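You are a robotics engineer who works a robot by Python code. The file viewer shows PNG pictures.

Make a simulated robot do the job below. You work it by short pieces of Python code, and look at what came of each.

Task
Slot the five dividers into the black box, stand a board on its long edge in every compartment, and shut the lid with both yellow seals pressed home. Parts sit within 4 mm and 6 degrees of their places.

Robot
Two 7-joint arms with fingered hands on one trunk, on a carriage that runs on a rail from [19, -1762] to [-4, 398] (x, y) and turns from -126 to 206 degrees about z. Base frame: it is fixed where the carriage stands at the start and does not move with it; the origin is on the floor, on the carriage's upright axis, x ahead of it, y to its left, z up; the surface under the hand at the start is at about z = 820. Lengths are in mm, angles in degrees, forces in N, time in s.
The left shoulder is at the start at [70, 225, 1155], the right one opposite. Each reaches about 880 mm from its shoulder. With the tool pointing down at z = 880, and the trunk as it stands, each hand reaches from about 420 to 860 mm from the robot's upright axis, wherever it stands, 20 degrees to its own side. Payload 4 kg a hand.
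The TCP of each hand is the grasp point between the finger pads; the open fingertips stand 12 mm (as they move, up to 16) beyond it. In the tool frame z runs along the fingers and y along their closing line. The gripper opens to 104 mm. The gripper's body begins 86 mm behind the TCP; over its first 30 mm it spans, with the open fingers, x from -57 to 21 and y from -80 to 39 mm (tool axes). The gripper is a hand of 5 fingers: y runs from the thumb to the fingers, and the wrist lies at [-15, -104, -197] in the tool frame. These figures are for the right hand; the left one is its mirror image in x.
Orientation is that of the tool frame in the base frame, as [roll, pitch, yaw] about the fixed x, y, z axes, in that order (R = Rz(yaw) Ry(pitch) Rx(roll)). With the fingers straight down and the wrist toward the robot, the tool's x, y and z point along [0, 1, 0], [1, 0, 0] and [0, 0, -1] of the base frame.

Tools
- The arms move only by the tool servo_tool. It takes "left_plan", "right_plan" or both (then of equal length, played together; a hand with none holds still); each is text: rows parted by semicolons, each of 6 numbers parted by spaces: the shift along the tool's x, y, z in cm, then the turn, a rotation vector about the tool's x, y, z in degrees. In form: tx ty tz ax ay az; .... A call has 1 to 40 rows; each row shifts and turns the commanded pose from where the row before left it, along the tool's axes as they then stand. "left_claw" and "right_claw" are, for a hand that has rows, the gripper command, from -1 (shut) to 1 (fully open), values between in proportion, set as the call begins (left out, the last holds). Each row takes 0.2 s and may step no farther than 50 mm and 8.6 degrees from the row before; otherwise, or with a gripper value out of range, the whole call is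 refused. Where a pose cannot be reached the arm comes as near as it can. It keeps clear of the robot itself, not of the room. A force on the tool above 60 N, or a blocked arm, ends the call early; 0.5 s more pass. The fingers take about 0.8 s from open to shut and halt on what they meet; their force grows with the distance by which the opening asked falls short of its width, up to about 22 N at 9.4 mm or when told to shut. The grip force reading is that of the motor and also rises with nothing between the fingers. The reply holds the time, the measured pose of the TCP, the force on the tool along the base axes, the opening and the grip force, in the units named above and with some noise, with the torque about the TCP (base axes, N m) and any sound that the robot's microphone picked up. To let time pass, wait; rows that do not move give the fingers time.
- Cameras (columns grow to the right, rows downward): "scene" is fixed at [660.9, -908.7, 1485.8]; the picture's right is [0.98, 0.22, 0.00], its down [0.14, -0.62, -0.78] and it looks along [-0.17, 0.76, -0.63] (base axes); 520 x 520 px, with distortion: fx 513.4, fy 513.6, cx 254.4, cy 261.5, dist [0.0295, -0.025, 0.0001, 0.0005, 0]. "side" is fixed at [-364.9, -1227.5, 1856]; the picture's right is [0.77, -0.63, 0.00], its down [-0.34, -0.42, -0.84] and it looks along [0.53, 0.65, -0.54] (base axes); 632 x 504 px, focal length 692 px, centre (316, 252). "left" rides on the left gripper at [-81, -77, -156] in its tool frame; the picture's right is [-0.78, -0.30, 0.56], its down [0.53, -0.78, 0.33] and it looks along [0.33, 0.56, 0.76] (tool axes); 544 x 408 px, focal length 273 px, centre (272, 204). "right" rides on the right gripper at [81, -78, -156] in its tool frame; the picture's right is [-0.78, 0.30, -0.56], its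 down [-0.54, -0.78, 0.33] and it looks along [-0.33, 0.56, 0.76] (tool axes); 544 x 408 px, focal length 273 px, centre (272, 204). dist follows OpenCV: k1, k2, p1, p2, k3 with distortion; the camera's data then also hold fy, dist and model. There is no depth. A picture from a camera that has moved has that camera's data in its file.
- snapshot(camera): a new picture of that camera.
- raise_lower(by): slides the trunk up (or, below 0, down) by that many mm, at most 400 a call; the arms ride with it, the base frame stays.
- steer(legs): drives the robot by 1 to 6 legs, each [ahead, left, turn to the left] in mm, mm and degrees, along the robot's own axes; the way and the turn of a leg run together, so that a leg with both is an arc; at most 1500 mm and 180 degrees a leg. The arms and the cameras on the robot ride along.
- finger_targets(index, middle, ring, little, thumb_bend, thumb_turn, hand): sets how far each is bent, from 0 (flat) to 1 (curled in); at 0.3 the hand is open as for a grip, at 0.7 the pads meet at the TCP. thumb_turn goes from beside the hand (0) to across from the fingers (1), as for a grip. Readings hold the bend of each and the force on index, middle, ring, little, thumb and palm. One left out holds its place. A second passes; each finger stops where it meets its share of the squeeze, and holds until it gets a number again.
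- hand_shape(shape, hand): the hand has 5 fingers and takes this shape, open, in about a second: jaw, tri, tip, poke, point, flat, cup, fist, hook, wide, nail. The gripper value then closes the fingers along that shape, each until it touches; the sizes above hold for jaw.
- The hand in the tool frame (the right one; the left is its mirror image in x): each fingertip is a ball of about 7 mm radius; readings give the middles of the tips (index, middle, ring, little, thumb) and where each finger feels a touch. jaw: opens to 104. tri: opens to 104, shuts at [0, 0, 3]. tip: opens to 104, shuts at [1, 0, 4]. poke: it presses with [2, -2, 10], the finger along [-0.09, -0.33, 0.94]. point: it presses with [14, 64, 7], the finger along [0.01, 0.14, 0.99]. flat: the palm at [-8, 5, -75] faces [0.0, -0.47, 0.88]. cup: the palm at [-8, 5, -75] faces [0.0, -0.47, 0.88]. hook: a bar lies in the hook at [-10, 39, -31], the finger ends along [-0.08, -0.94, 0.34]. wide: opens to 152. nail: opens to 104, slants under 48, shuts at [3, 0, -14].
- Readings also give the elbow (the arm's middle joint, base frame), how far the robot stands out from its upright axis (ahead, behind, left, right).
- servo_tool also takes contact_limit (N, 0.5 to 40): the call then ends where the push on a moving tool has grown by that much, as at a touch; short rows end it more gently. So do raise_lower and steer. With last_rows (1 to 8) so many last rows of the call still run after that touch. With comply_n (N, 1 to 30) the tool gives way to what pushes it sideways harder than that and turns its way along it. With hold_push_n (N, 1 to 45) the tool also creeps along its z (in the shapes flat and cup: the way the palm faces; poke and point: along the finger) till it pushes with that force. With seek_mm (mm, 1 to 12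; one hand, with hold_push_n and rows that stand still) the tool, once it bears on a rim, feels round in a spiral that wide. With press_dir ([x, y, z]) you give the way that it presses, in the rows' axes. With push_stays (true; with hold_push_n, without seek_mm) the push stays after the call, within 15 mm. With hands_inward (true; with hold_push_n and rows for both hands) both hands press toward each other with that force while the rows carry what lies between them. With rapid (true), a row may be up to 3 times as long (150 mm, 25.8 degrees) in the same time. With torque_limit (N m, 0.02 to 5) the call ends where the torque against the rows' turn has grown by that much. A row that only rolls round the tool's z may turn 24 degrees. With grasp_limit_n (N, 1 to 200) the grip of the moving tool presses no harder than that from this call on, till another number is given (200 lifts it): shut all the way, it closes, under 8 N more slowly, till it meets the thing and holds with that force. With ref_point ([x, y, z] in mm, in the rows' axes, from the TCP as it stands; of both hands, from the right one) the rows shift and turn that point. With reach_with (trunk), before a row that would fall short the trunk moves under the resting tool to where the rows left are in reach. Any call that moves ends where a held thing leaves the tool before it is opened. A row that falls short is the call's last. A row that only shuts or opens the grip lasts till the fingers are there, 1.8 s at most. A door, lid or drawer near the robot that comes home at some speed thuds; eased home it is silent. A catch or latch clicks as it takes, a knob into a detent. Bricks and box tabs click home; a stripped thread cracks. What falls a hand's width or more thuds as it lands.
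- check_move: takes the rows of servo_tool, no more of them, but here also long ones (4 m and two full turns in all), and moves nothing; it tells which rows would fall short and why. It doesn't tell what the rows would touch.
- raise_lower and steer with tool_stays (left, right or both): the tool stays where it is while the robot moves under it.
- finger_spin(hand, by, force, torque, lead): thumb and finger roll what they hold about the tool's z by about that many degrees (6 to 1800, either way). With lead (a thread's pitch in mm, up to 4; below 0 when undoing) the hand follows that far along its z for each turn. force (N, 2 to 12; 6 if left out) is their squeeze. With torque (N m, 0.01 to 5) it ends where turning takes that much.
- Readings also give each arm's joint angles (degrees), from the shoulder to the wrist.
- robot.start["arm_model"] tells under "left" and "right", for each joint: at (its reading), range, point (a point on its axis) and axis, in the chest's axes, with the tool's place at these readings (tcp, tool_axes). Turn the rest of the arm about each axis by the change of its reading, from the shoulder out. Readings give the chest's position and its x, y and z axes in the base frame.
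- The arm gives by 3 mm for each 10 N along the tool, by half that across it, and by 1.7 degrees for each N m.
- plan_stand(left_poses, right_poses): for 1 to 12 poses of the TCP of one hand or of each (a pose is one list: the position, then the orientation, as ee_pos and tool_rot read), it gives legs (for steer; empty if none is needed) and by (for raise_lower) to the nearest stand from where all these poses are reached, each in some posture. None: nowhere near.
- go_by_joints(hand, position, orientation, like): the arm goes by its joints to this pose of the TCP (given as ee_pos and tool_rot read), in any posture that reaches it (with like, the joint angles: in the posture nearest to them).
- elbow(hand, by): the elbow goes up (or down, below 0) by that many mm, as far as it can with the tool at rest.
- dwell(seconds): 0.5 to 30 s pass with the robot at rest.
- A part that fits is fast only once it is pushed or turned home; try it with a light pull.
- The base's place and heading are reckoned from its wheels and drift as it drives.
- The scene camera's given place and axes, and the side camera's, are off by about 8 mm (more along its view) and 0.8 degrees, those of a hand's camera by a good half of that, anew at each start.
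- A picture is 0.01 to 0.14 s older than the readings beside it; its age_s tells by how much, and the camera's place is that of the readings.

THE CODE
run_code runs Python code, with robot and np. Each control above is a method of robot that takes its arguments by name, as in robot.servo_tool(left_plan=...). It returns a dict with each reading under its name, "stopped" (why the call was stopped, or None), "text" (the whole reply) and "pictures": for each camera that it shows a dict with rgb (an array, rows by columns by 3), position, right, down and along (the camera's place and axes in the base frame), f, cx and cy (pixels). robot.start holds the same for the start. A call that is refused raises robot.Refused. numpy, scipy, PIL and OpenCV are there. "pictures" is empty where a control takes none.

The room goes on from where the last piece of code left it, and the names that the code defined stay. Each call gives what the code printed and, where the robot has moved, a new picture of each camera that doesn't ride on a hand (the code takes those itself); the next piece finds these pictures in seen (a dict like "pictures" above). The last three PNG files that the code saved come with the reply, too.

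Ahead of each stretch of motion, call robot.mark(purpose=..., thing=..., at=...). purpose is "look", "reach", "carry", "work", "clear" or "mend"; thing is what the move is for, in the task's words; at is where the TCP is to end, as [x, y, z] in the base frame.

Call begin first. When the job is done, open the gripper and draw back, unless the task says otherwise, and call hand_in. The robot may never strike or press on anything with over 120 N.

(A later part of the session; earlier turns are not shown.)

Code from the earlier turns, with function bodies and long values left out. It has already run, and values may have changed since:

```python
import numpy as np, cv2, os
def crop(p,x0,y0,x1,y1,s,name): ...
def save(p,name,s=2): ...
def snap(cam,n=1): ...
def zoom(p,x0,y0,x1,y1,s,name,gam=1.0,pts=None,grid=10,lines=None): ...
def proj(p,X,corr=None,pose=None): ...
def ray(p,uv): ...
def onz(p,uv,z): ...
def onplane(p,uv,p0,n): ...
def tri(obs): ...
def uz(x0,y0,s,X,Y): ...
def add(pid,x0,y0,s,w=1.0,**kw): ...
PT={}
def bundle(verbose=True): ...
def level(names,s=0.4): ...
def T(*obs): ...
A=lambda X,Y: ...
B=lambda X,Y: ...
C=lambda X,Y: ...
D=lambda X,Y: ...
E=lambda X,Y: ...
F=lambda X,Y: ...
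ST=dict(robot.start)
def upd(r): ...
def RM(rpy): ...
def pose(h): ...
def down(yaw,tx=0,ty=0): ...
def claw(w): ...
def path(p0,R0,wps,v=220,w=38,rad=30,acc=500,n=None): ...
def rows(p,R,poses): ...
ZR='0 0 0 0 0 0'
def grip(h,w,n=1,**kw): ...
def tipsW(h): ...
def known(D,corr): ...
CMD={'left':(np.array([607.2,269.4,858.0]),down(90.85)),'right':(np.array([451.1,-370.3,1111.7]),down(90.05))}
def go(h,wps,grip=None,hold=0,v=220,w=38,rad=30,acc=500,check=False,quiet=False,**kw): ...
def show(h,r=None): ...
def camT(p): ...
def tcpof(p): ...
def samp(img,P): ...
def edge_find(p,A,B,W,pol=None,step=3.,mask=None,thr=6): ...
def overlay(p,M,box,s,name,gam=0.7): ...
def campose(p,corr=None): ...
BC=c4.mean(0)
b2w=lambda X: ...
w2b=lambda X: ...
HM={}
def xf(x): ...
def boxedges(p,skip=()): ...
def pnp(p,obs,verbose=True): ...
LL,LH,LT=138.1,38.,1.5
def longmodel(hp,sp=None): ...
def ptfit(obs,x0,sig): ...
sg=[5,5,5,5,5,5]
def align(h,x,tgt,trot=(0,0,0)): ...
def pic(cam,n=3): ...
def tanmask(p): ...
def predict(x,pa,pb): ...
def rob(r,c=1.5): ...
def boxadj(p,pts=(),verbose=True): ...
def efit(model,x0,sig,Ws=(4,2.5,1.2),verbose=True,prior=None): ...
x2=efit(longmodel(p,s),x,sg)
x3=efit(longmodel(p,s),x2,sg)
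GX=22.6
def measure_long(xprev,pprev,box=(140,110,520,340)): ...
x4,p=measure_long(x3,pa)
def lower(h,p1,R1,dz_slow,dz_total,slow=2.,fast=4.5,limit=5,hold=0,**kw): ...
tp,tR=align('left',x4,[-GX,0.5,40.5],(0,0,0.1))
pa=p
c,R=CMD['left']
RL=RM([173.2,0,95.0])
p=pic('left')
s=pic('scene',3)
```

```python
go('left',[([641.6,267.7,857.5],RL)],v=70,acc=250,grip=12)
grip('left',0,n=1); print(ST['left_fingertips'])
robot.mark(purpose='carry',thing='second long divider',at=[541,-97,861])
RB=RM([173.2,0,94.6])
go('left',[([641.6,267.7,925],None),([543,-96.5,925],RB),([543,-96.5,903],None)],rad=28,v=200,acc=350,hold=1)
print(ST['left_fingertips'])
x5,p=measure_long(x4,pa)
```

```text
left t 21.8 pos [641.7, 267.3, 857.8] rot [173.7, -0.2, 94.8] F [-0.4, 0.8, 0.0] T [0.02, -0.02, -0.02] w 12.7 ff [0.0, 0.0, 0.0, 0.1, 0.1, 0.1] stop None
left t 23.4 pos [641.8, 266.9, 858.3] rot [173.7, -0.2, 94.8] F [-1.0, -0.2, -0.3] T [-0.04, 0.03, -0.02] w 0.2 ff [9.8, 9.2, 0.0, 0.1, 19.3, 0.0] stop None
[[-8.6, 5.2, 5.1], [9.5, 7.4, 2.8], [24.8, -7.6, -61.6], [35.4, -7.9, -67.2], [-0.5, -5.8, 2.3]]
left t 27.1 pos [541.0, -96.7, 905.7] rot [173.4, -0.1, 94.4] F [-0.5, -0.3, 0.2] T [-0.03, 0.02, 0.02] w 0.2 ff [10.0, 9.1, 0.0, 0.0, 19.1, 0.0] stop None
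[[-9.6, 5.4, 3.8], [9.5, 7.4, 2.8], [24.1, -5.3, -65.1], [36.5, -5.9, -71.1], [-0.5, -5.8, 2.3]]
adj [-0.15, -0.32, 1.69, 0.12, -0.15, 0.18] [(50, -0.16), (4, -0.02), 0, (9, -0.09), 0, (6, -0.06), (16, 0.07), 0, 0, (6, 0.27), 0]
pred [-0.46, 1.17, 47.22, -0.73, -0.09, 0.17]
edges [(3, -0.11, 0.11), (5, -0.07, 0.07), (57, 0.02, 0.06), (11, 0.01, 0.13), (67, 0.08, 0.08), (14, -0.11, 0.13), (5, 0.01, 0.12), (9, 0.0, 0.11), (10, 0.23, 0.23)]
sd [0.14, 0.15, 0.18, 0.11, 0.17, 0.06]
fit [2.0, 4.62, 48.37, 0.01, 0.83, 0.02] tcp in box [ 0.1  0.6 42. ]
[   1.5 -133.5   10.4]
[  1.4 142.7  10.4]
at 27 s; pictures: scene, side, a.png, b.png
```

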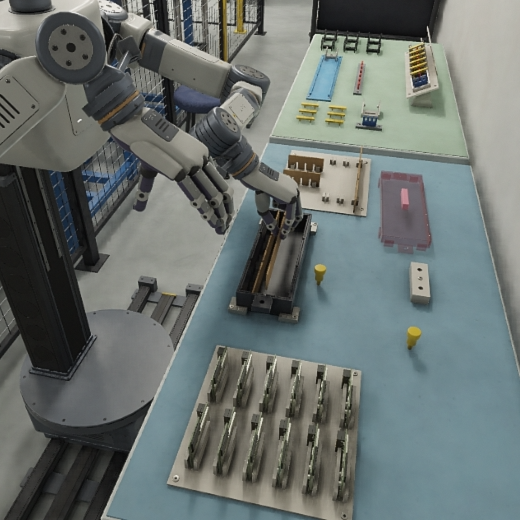

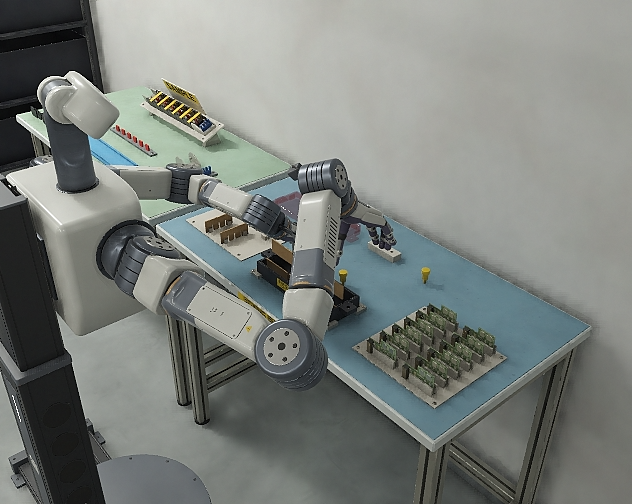

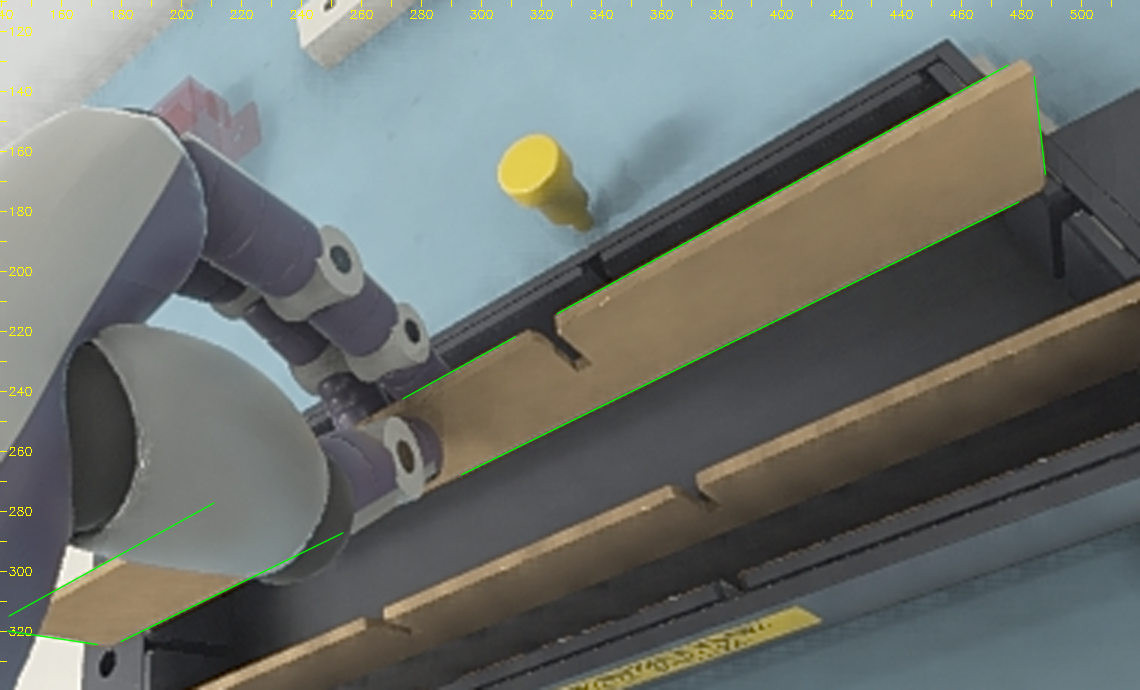

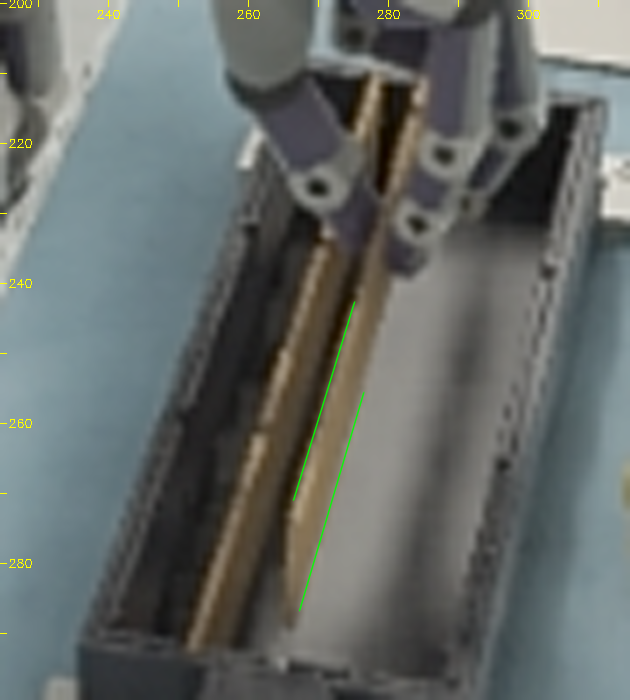

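```python
print('notch check',w2b(onz(p,uz(140,110,3,686,482),BC[2])),w2b(onz(p,uz(140,110,3,376,614),BC[2])),'holeP',proj(p,PT['holeP']),uz(140,110,3,108,664))
tp,tR=align('left',x5,[0,0,41.]); pa=p
go('left',[(tp,tR)],v=25,w=4,acc=100,hold=1)
x6,p=measure_long(x5,pa)
```

```text
notch check [-20.8 -45.2   0. ] [-20.6  45.2   0. ] holeP [[174.9 330.9]] [175.7 331. ]
left t 28.2 pos [539.3, -101.2, 897.7] rot [172.4, 0.2, 94.4] F [0.3, -0.4, -0.6] T [0.0, 0.02, 0.0] w 0.2 ff [9.9, 9.1, 0.2, 0.0, 19.0, 0.0] stop None
adj [-0.63, -0.22, 0.68, 0.12, -0.03, 0.11] [(46, -0.2), (6, -0.13), (2, -0.31), (9, -0.17), 0, (6, -0.04), (12, 0.06), (4, 0.31), (1, -1.32), (7, 0.19), 0]
pred [0.72, -0.83, 41.26, -0.15, -0.27, -0.05]
edges [(3, -0.07, 0.07), (6, -0.04, 0.04), (57, 0.02, 0.05), (11, 0.0, 0.09), (67, 0.11, 0.11), (14, -0.07, 0.08), (5, 0.05, 0.11), (9, 0.07, 0.09), (10, 0.29, 0.29)]
sd [0.14, 0.15, 0.18, 0.11, 0.17, 0.06]
fit [0.15, -1.18, 41.79, -0.2, -0.11, -0.0] tcp in box [-1.  -4.9 34.8]
[   0.2 -139.4    4.3]
[  0.2 136.8   3.3]
at 28 s; pictures: scene, side, a.png, b.png
```

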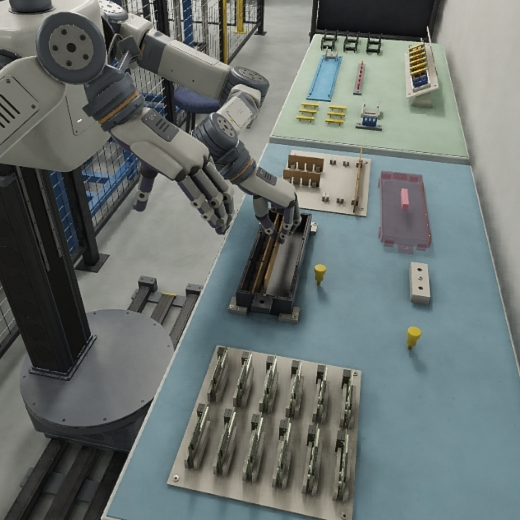

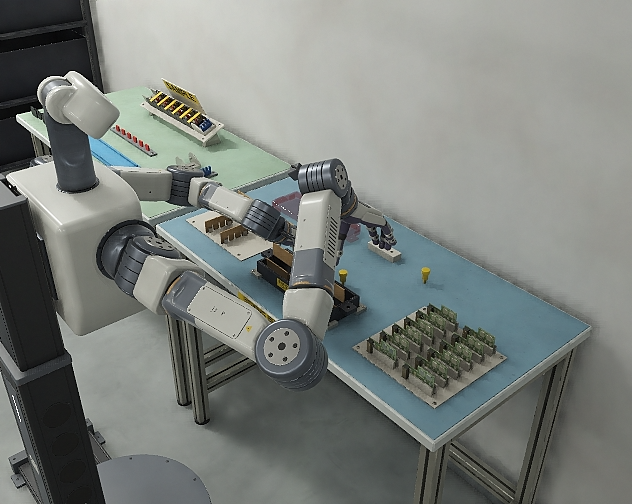

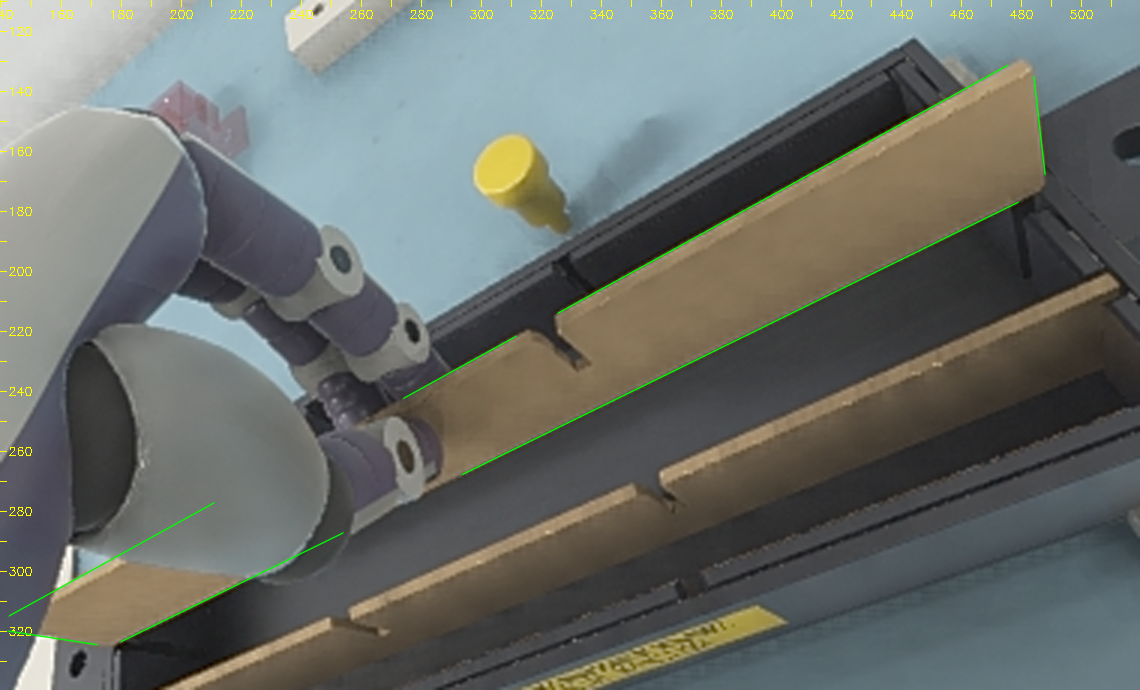

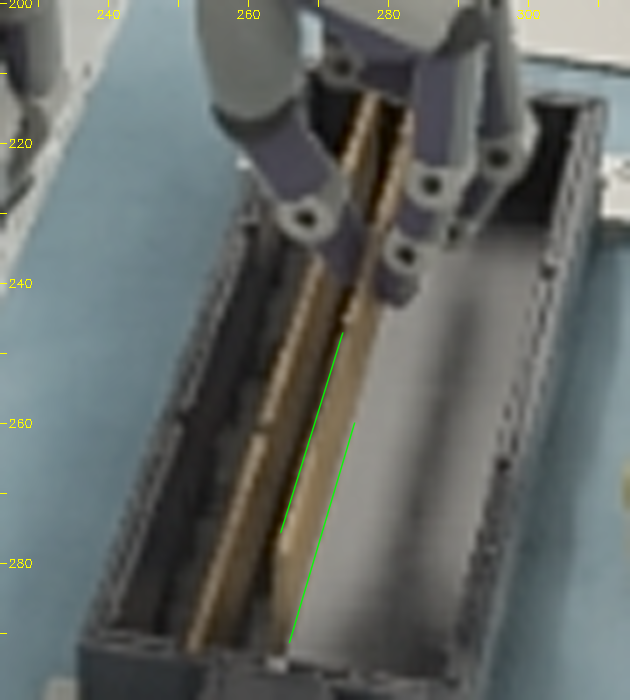

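```python
tp,tR=align('left',x6,[0,-0.3,41.],(-0.1,0,0)); pa=p
r=lower('left',tp,tR,8,36)
if r['stopped'] is None and abs(ST['left_contact_force'][2])<3:
    p=pic('left',1); zoom(p,140,90,544,360,3,'a.png',.6)
    print(ST['left_fingertips'])
```

```text
left t 31.0 pos [540.3, -100.2, 860.0] rot [173.0, -0.1, 94.3] F [-0.3, -0.2, 0.6] T [-0.01, 0.0, -0.04] w 0.5 ff [9.5, 9.2, 0.0, 0.0, 19.2, 0.0] stop None
[[-7.3, 6.4, 4.2], [9.5, 7.4, 2.8], [25.0, -4.4, -65.3], [36.5, -5.9, -71.1], [1.0, -6.0, 2.1]]
at 31 s; pictures: scene, side, a.png
```

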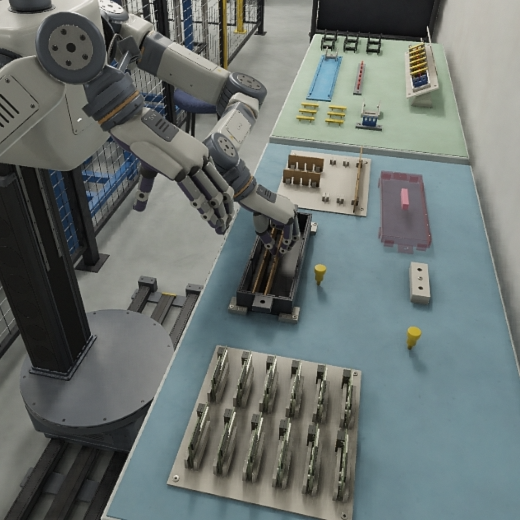

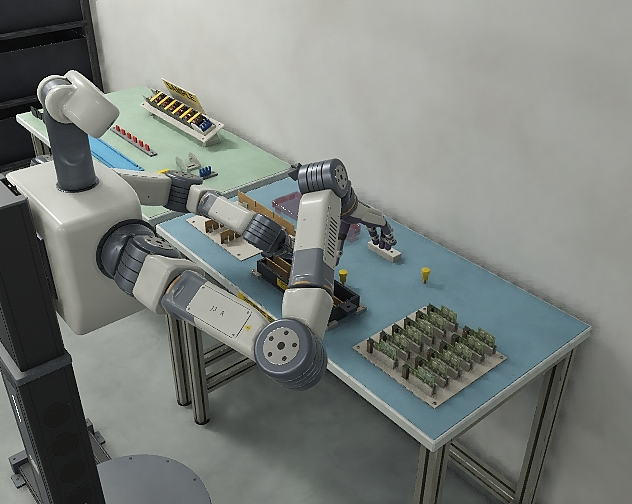

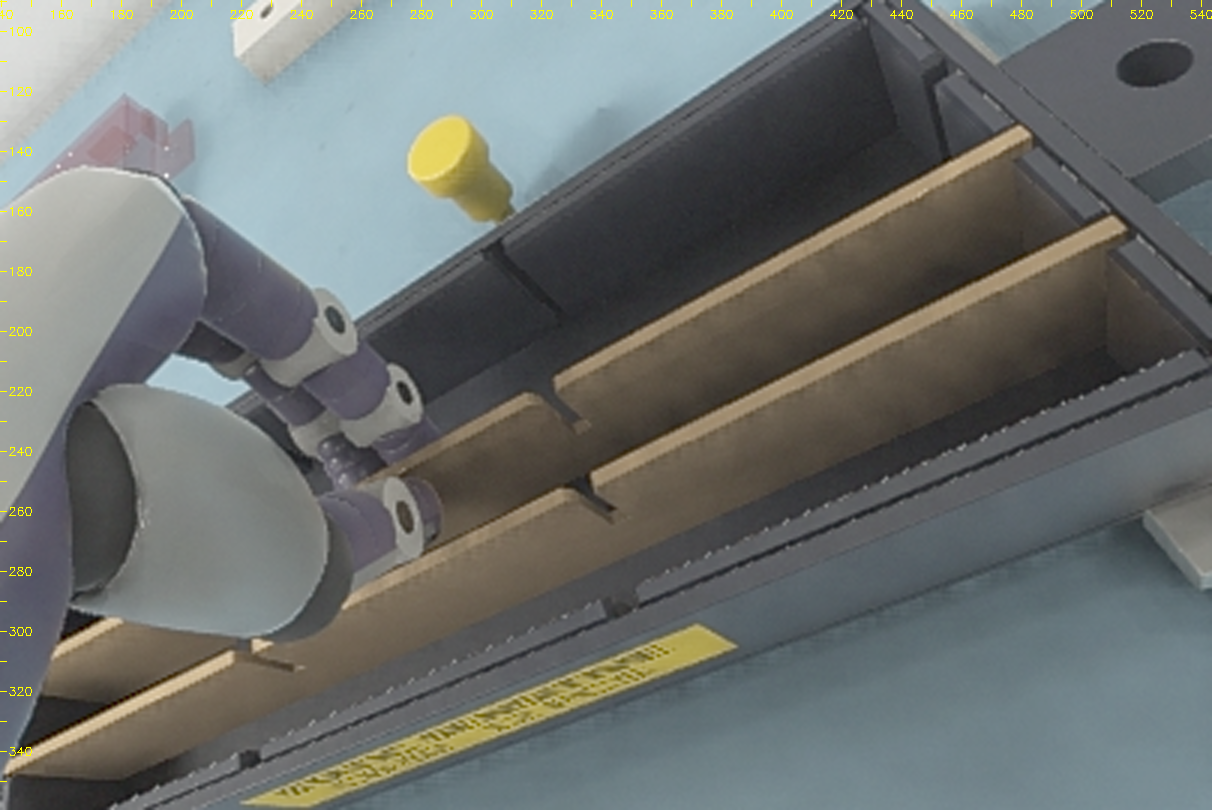

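```python
robot.mark(purpose='clear',thing='second long divider',at=[540,-100,905])
grip('left',8,n=1)
robot.mark(purpose='reach',thing='third long divider',at=[676,270,860])
c,R=CMD['left']
go('left',[(c+[0,0,55],None),([676.2,270,915],RL),([676.2,270,875],None)],rad=35,v=220,acc=400)
print(np.array(ST['left_ee_pos'])-CMD['left'][0])
if np.abs(np.array(ST['left_ee_pos'])-CMD['left'][0])[0]<2.2:
    go('left',[([675.8,270,859],RL)],v=70,acc=250,grip=12)
    grip('left',0,n=1); print(ST['left_fingertips'])
    robot.mark(purpose='carry',thing='third long divider',at=[563,-97,863])
    RB=RM([172.9,0,94.6])
    go('left',[([675.8,270,926],None),([564.5,-98.5,926],RB),([564.5,-98.5,903],None)],rad=28,v=200,acc=350,hold=1)
    print(ST['left_fingertips'])
    x7,p=measure_long(x6,pa)
```

```text
left t 31.9 pos [540.4, -100.1, 860.2] rot [173.0, -0.2, 94.4] F [0.5, -0.7, 0.2] T [0.03, 0.04, 0.0] w 6.4 ff [0.0, 0.1, 0.0, 0.1, 1.0, 0.1] stop None
left t 35.2 pos [675.6, 268.7, 875.0] rot [173.6, -0.1, 94.8] F [0.3, -0.6, 0.3] T [0.03, 0.01, -0.01] w 6.9 ff [0.0, 0.1, 0.0, 0.1, 0.0, 0.0] stop None
[-0.6 -1.3  0. ]
left t 36.2 pos [676.1, 269.8, 860.3] rot [173.6, -0.1, 94.8] F [0.3, 0.3, 0.4] T [-0.01, 0.03, 0.04] w 10.4 ff [0.0, 0.1, 0.1, 0.1, 0.0, 0.0] stop None
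left t 37.1 pos [675.9, 269.9, 860.3] rot [173.6, -0.1, 94.8] F [-0.1, -0.6, -0.2] T [0.0, 0.02, 0.0] w 0.2 ff [9.0, 9.6, 0.0, 0.0, 18.6, 0.1] stop None
[[-8.0, 6.3, 4.0], [6.9, 7.1, 2.7], [25.1, -7.1, -58.6], [35.9, -7.4, -63.4], [-0.1, -5.8, 2.1]]
left t 40.7 pos [562.9, -98.8, 903.5] rot [173.5, -0.1, 94.8] F [-0.4, -0.4, -0.5] T [0.02, 0.0, -0.02] w 0.3 ff [11.1, 8.4, 0.1, 0.1, 19.6, 0.0] stop None
[[-8.7, 7.4, 4.3], [11.0, 5.9, 2.7], [24.3, -4.7, -66.6], [37.2, -4.6, -70.6], [-0.1, -5.8, 2.1]]
adj [1.12, -0.15, 0.55, 0.19, 0.05, 0.07] [0, (13, 0.0), 0, (8, -0.28), 0, 0, (11, -0.03), 0, (1, -0.32), (8, 0.24), 0]
pred [22.96, 2.26, 48.37, 0.09, 1.02, 0.44]
edges [(12, -0.05, 0.06), (7, 0.07, 0.07), (51, 0.03, 0.04), (10, 0.03, 0.11), (65, 0.04, 0.04), (19, 0.02, 0.07), (7, -0.01, 0.06), (7, -0.04, 0.13), (6, -0.92, 0.92)]
sd [0.19, 0.25, 0.22, 0.15, 0.15, 0.09]
fit [23.02, -2.09, 44.85, 1.72, -1.84, 7.07] tcp in box [21.7 -1.4 41.4]
[  41.2 -137.8    2.8]
[  7.  136.2  11. ]
at 41 s; pictures: scene, side, a.png, b.png
```

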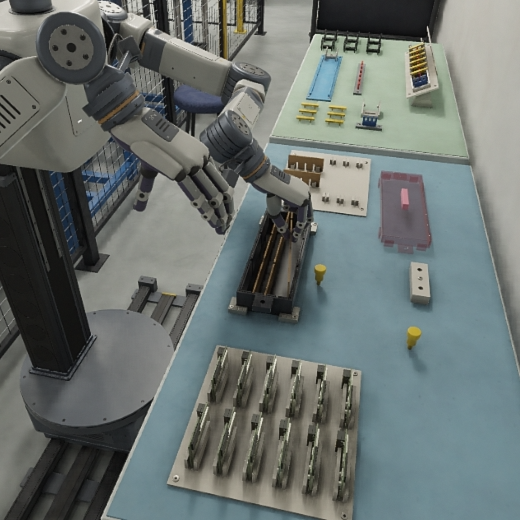

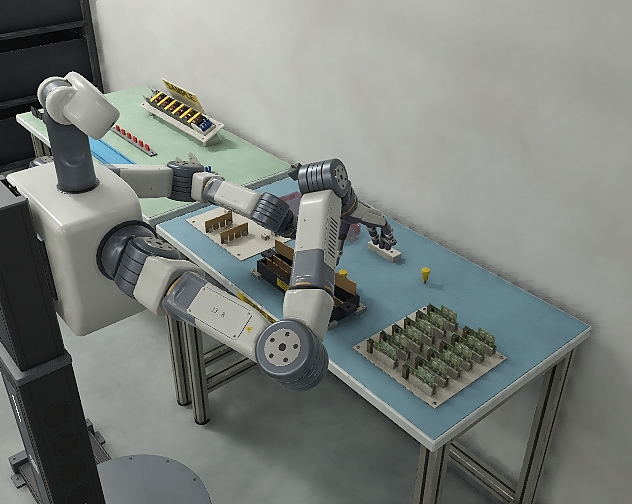

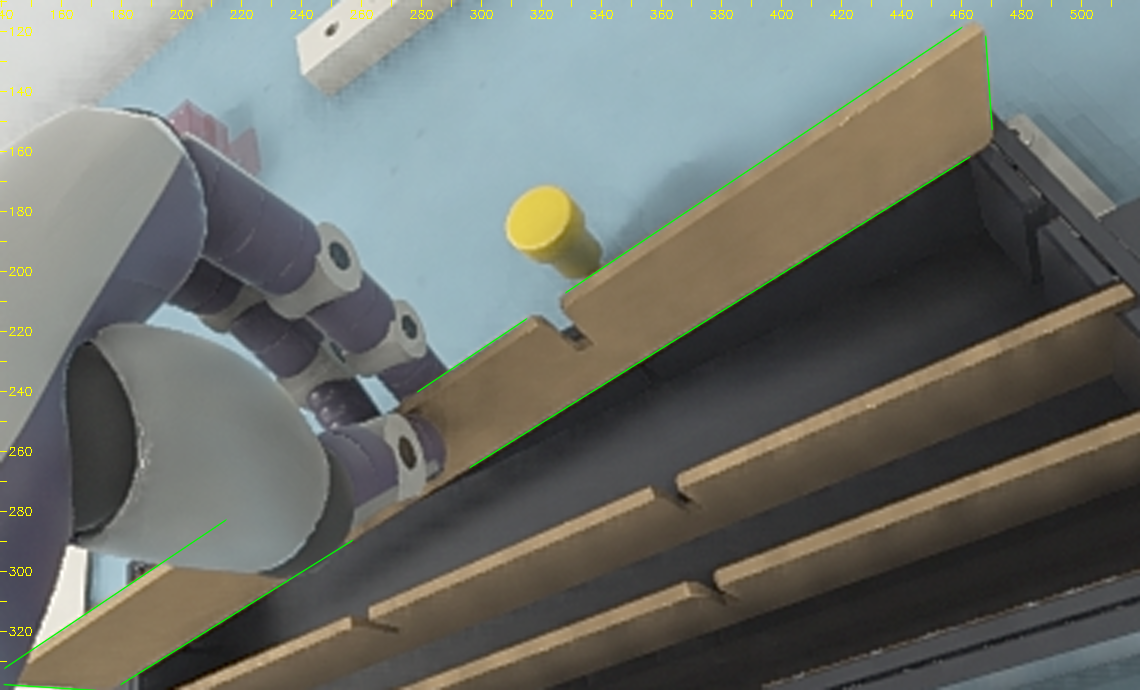

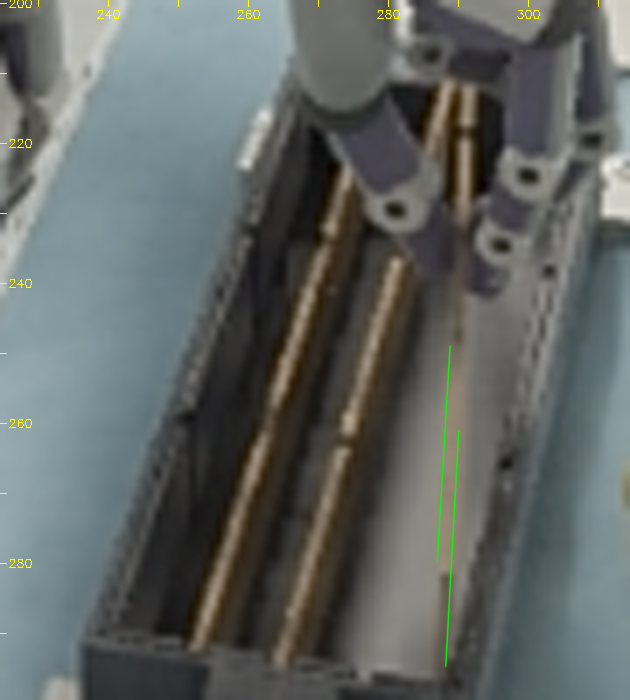

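```python
tp,tR=align('left',x7,[GX,0,44.5]); pa=p
go('left',[(tp,tR)],v=60,w=10,acc=150,hold=2); print(ST['left_fingertips'])
x8,p=measure_long(x7,pa)
```

```text
left t 42.5 pos [563.3, -96.9, 904.6] rot [174.9, 1.7, 87.5] F [-0.5, -0.6, -0.6] T [0.02, 0.0, -0.03] w 0.0 ff [8.9, 10.1, 0.1, 0.0, 18.9, 0.0] stop None
[[-8.7, 5.4, 4.0], [9.1, 6.4, 4.8], [24.3, -4.7, -66.6], [37.2, -4.6, -70.6], [0.6, -6.4, 1.5]]
adj [0.49, -0.16, 1.65, 0.09, 0.08, 0.22] [(36, -0.1), (5, -0.06), 0, (1, -0.48), (8, -0.16), 0, (12, 0.03), (1, 0.25), 0, (6, 0.17), (5, 0.09)]
pred [23.78, -0.22, 45.78, -0.05, -0.4, -0.2]
edges [(3, -0.01, 0.03), (7, 0.14, 0.28), (58, -0.01, 0.07), (10, -0.02, 0.05), (69, 0.02, 0.05), (10, -0.01, 0.05), (6, -0.05, 0.2), (8, 0.03, 0.21), (8, -0.0, 0.14)]
sd [0.11, 0.17, 0.19, 0.11, 0.16, 0.05]
fit [23.94, 1.44, 45.45, -2.16, -0.81, -8.5] tcp in box [22.4  0.5 42.3]
[   3.8 -136.5   12.7]
[ 44.7 136.4   2.3]
at 43 s; pictures: scene, side, a.png, b.png
```

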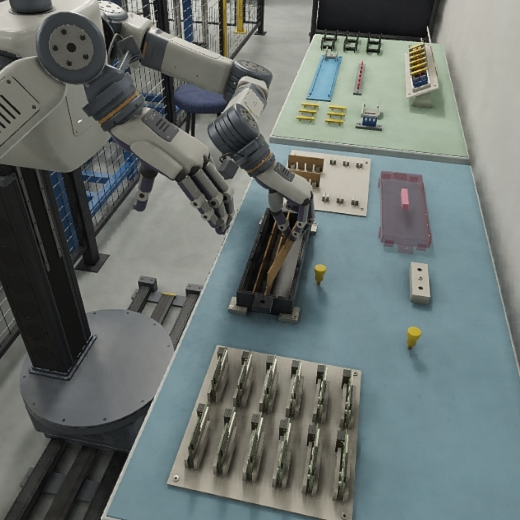

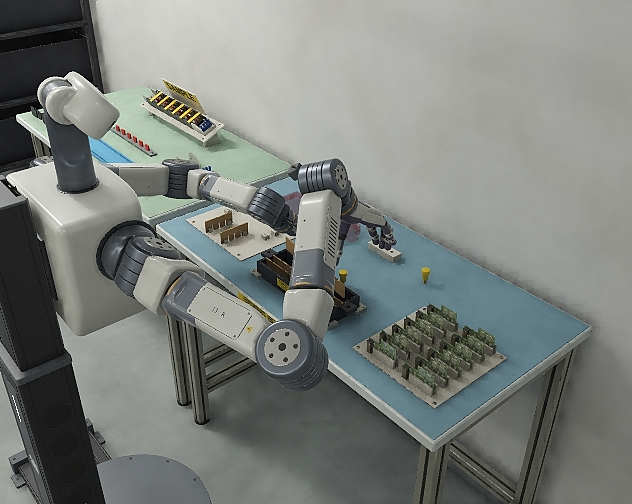

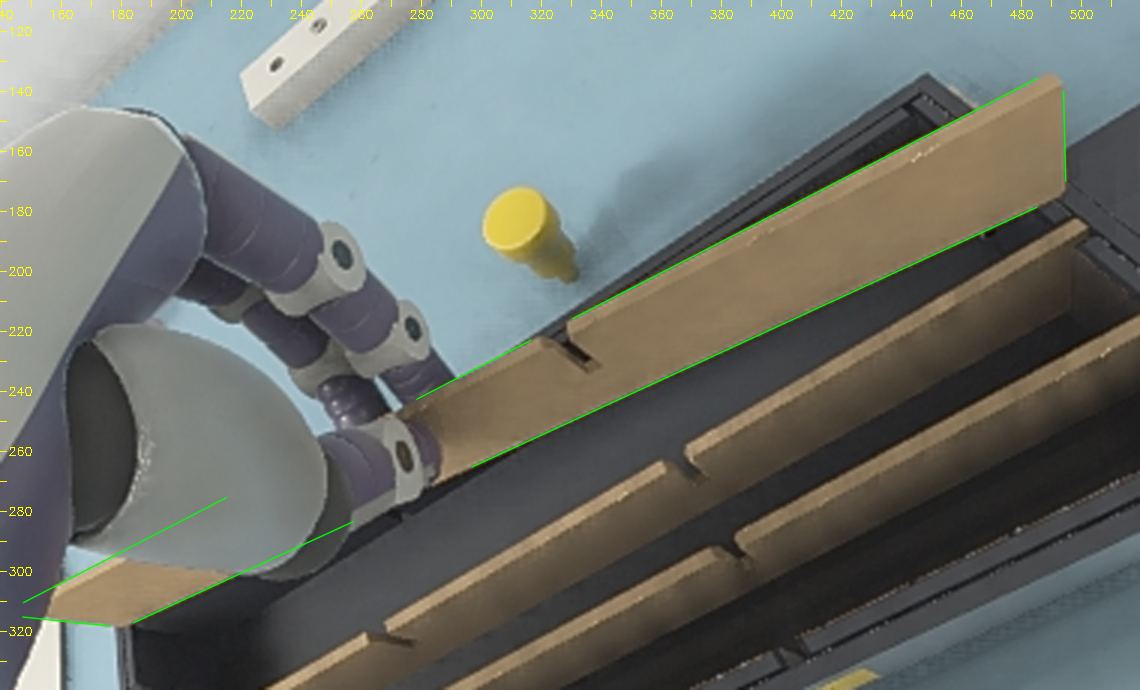

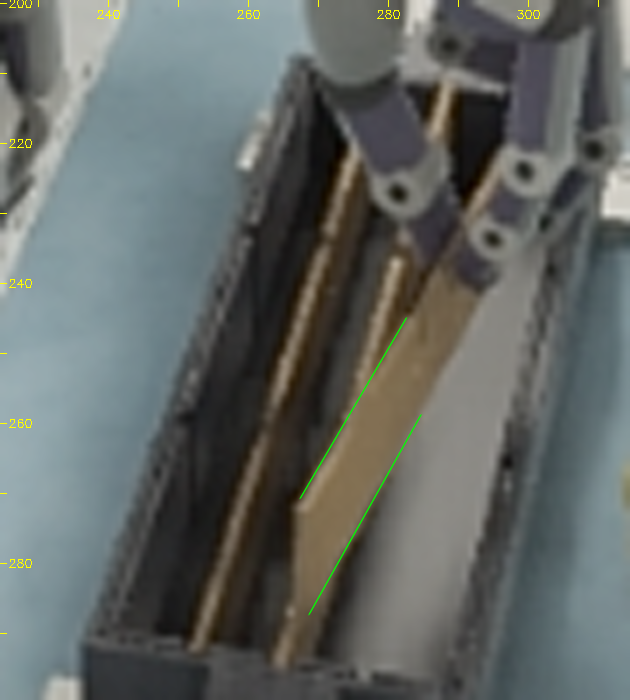

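```python
pa=p
r=upd(robot.dwell(seconds=1.0)); show('left',r); print(ST['left_fingertips'])
x9,p=measure_long(x8,pa)
```

```text
left t 43.5 pos [563.2, -97.1, 904.7] rot [174.9, 1.7, 87.6] F [-0.1, 0.5, -0.1] T [0.0, -0.01, 0.0] w 0.0 ff [9.1, 10.4, 0.1, 0.0, 19.3, 0.0] stop None
[[-9.5, 5.0, 2.9], [9.1, 6.4, 4.8], [24.3, -4.7, -66.6], [37.2, -4.6, -70.6], [0.6, -6.4, 1.5]]
adj [0.49, -0.19, 1.74, 0.07, 0.08, 0.22] [(41, -0.17), (6, -0.05), 0, (1, -0.5), (9, -0.11), 0, (10, 0.08), (1, 0.27), 0, (10, 0.15), (5, 0.11)]
pred [23.84, 1.25, 45.65, -2.16, -0.82, -8.49]
edges [(1, 0.09, 0.09), (5, -0.11, 0.25), (59, 0.08, 0.08), (10, -0.05, 0.17), (69, 0.1, 0.11), (9, 0.04, 0.04), (5, -0.09, 0.13), (8, 0.11, 0.22), (7, -0.1, 0.19)]
sd [0.11, 0.17, 0.2, 0.12, 0.18, 0.05]
fit [23.75, 1.37, 45.71, -2.69, -0.84, -9.61] tcp in box [22.3  0.3 42.5]
[   0.9 -136.5   14.2]
[ 47.1 135.5   1.3]
at 44 s; pictures: scene, side, a.png, b.png
```

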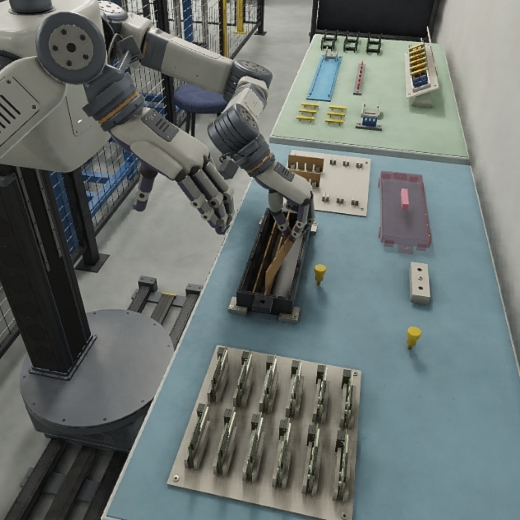

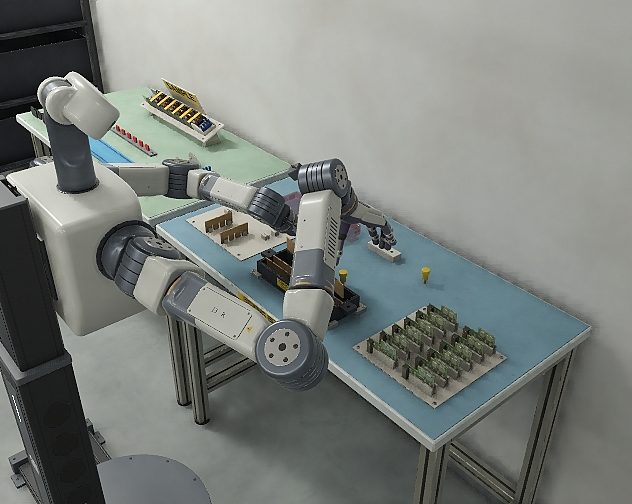

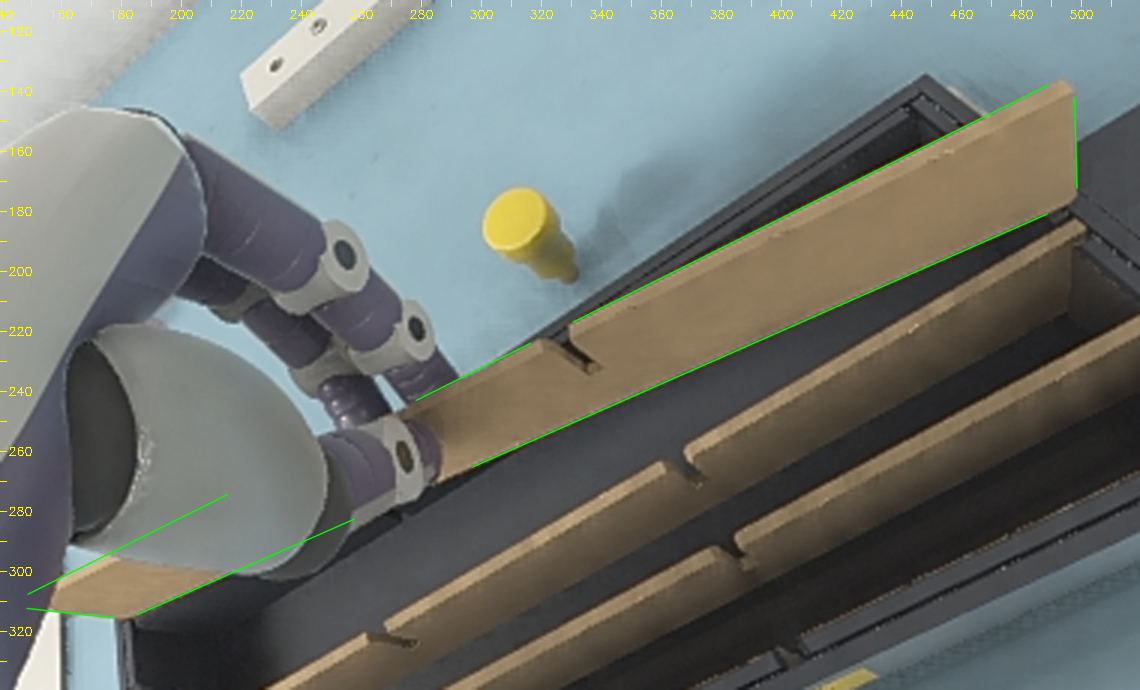

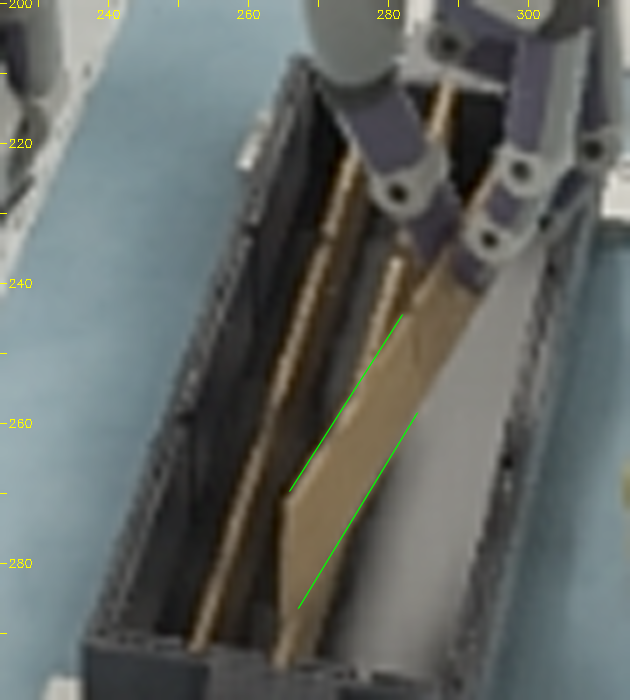

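```python
tp,tR=align('left',x9,[GX,0,44.]); pa=p
go('left',[(tp,tR)],v=60,w=8,acc=120,hold=2); print(ST['left_fingertips'])
x10,p=measure_long(x9,pa)
```

```text
left t 45.9 pos [562.7, -98.9, 902.6] rot [175.3, -1.1, 97.1] F [-0.7, 0.4, -0.3] T [-0.06, 0.0, 0.02] w 1.3 ff [12.0, 9.0, 0.1, 0.0, 20.9, 0.1] stop None
[[-3.3, 6.9, 4.5], [14.0, 5.6, 2.0], [24.3, -4.7, -66.6], [37.2, -4.6, -70.6], [3.2, -6.5, 1.7]]
adj [0.19, 0.55, 0.78, 0.02, 0.01, 0.22] [(5, -0.09), (15, -0.03), 0, (10, 0.05), (3, -0.08), (5, -0.02), (8, 0.05), 0, (1, -0.34), (1, 0.71), 0]
pred [24.16, -1.06, 43.5, -0.07, -0.02, -0.1]
edges [0, (5, 0.05, 0.43), (9, 0.02, 0.4), (2, -0.0, 0.05), (6, -0.1, 0.5), 0, 0, (2, 0.55, 0.72), (1, -1.3, 1.3)]
sd [0.84, 0.29, 1.19, 0.44, 0.56, 0.43]
fit [32.94, 2.04, 36.45, -10.16, 4.25, -3.46] tcp in box [22.9 -2.2 40.3]
[  23.4 -140.3   23.5]
[ 36.2 131.3 -25.2]
at 46 s; pictures: scene, side, a.png, b.png
```

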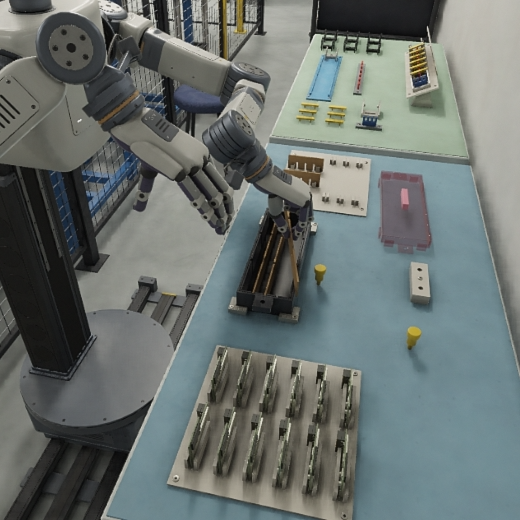

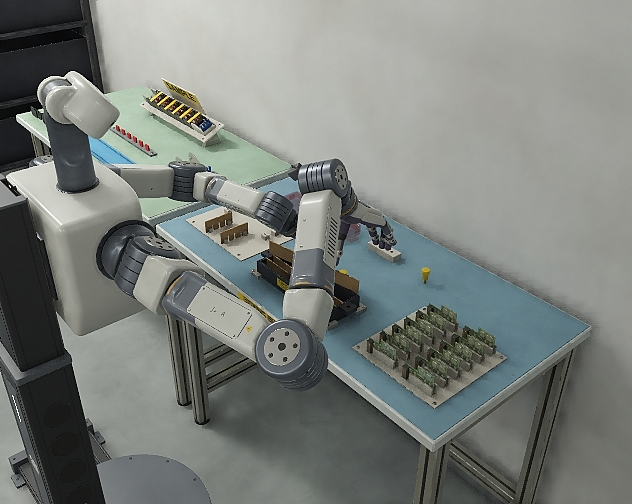

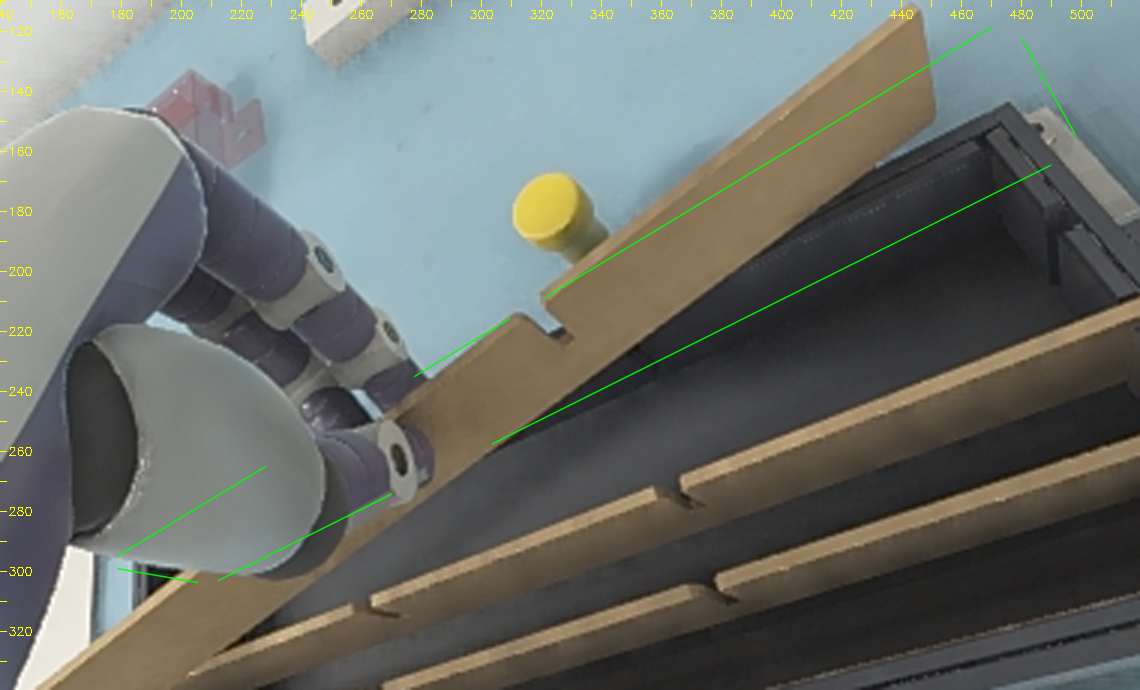

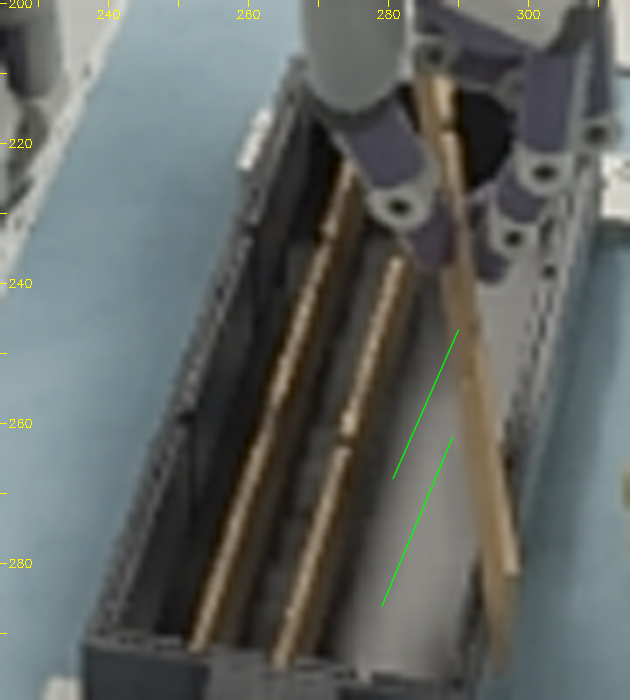

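```python
def multi_long(p,s,xp,yaws=np.arange(-24,25,3)):
    best=None
    im=p['rgb'].astype(float); tn=np.clip((im[...,0]-im[...,2])/40,-.3,1); k=HM['left']
    uu,ww=np.meshgrid(np.linspace(-LL+2,LL-2,50),np.linspace(-LH+2,-2,5)); G=np.c_[0*uu.ravel()-LT,uu.ravel(),ww.ravel()]
    uo=np.linspace(-LL+2,LL-2,50); O=np.r_[np.c_[0*uo+LT,uo,0*uo+5],np.c_[0*uo-LT,uo,0*uo-LH-5]]
    def val(Q):
        U=np.round(proj(p,Q)).astype(int); ok=(U[:,0]>=0)&(U[:,0]<544)&(U[:,1]>=0)&(U[:,1]<408); U=U[ok]; U=U[~k[U[:,1],U[:,0]]]; return tn[U[:,1],U[:,0]].mean()
    for dy in yaws:
        for dx in(-3,0,3):
            x=xp.copy(); x[5]+=dy; x[3]+=dy*.3; x[0]+=dx; g=xf(x); v=val(g(G))-.7*val(g(O))
            if best is None or v>best[0]: best=(v,x)
    return best[1]
def measure_long(xprev,pprev,box=(140,100,520,360),p=None):
    if p is None: p=pic('left'); boxadj(p)
    s=pic('scene',3)
    xp=predict(xprev,pprev,p); print('pred',np.round(xp,2).tolist())
    x=multi_long(p,s,xp)
    x=efit(longmodel(p),x,[2,2,1.5,3,5,5],Ws=(12,7,4,2),verbose=False)
    x=efit(longmodel(p,s),x,sg); print('fit',np.round(x,2).tolist(),'tcp in box',w2b(p['tcp'][0]))
    for e in[(0,-LL,-LH),(0,LL,-LH)]: print(w2b(xf(x)(e)))
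    M=longmodel(p,s)(x); overlay(p,M,box,3,'a.png'); overlay(s,M,(225,200,335,300),6,'b.png')
    return x,p
x10,p=measure_long(x9,pa,p=p)
print(ST['left_bend'],ST['left_touch'])
```

```text
pred [24.16, -1.06, 43.5, -0.07, -0.02, -0.1]
edges [(20, 0.1, 0.17), (7, 0.14, 0.14), (49, 0.04, 0.05), (10, -0.03, 0.12), (60, 0.04, 0.05), (21, 0.14, 0.19), (9, 0.03, 0.1), (10, 1.03, 1.03), (7, -1.18, 1.18)]
sd [0.26, 0.32, 0.26, 0.2, 0.15, 0.13]
fit [23.62, 0.71, 43.17, 3.49, -0.16, 14.64] tcp in box [22.9 -2.2 40.3]
[  58.  -130.4   -3.2]
[-11.7 136.3  13.7]
[0.7, 0.71, 1.0, 1.0, 0.71, 1.0] [[-4.5, 2.4, 3.3], [13.0, 1.1, 2.0], None, None, [3.3, -0.6, 2.6]]
at 46 s; pictures: a.png, b.png
```

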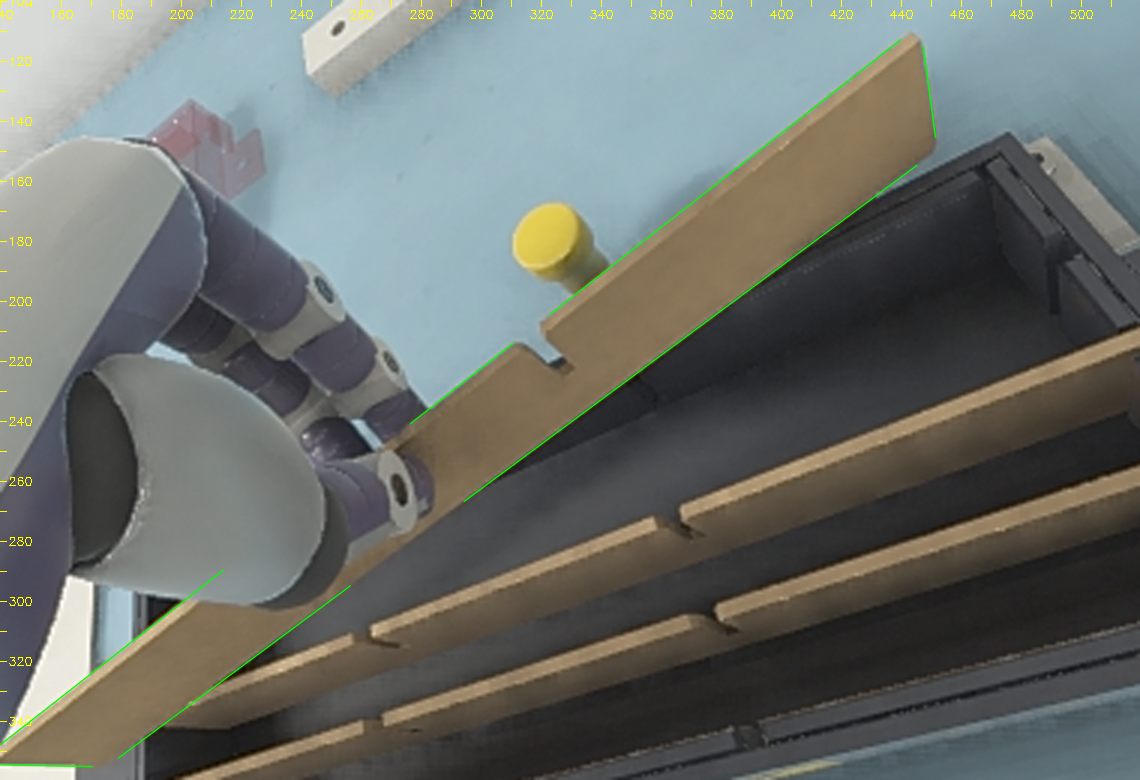

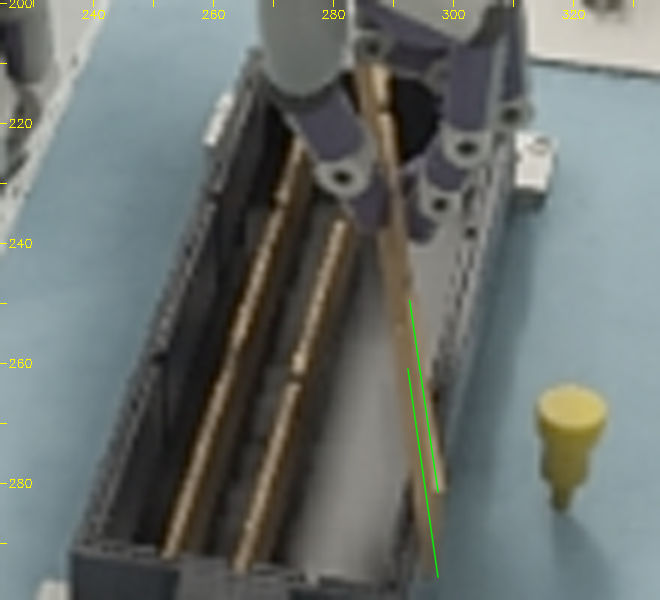

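```python
robot.mark(purpose='mend',thing='third long divider',at=[563,-98,910])
c,R=CMD['left']; pa=p
go('left',[(c+[0,0,8],RM([174.3,0,92]))],v=40,w=6,acc=120,hold=2,grasp_limit_n=9); print(ST['left_fingertips'],ST['left_bend'],ST['left_touch'])
x11,p=measure_long(x10*[1,1,1,0.3,1,0.3],pa)
```

```text
left t 47.8 pos [562.3, -97.5, 909.4] rot [174.6, -0.1, 92.2] F [0.5, 0.2, -0.5] T [0.01, 0.01, 0.01] w 0.0 ff [3.2, 4.4, 0.0, 0.0, 7.6, 0.0] stop None
[[-8.9, 5.8, 3.4], [7.6, 7.9, 3.5], [24.3, -4.7, -66.6], [37.2, -4.6, -70.6], [2.4, -6.4, 3.2]] [0.71, 0.69, 1.0, 1.0, 0.7, 1.0] [[-7.2, -0.1, 3.1], [8.9, 2.8, 4.1], None, None, [0.4, -1.4, 2.8]]
adj [1.0, 0.68, 1.36, 0.09, 0.05, 0.23] [(45, -0.02), (10, -0.04), 0, (6, -0.17), (10, -0.11), 0, (8, -0.01), 0, (1, 0.52), (9, 0.47), (4, 0.2)]
pred [23.58, 2.22, 51.9, 0.22, -0.95, -0.58]
edges [0, (4, -0.07, 0.29), (62, 0.01, 0.03), (9, -0.01, 0.04), (71, 0.0, 0.04), 0, (3, 0.0, 0.27), (9, -0.01, 0.05), (7, 0.05, 0.35)]
sd [0.11, 0.13, 0.32, 0.14, 0.17, 0.05]
fit [22.95, 1.9, 52.09, -1.84, -1.81, -11.56] tcp in box [22.6 -0.6 49.1]
[  -3.9 -134.7   18.6]
[ 51.7 135.7   9.7]
at 48 s; pictures: scene, side, a.png, b.png
```

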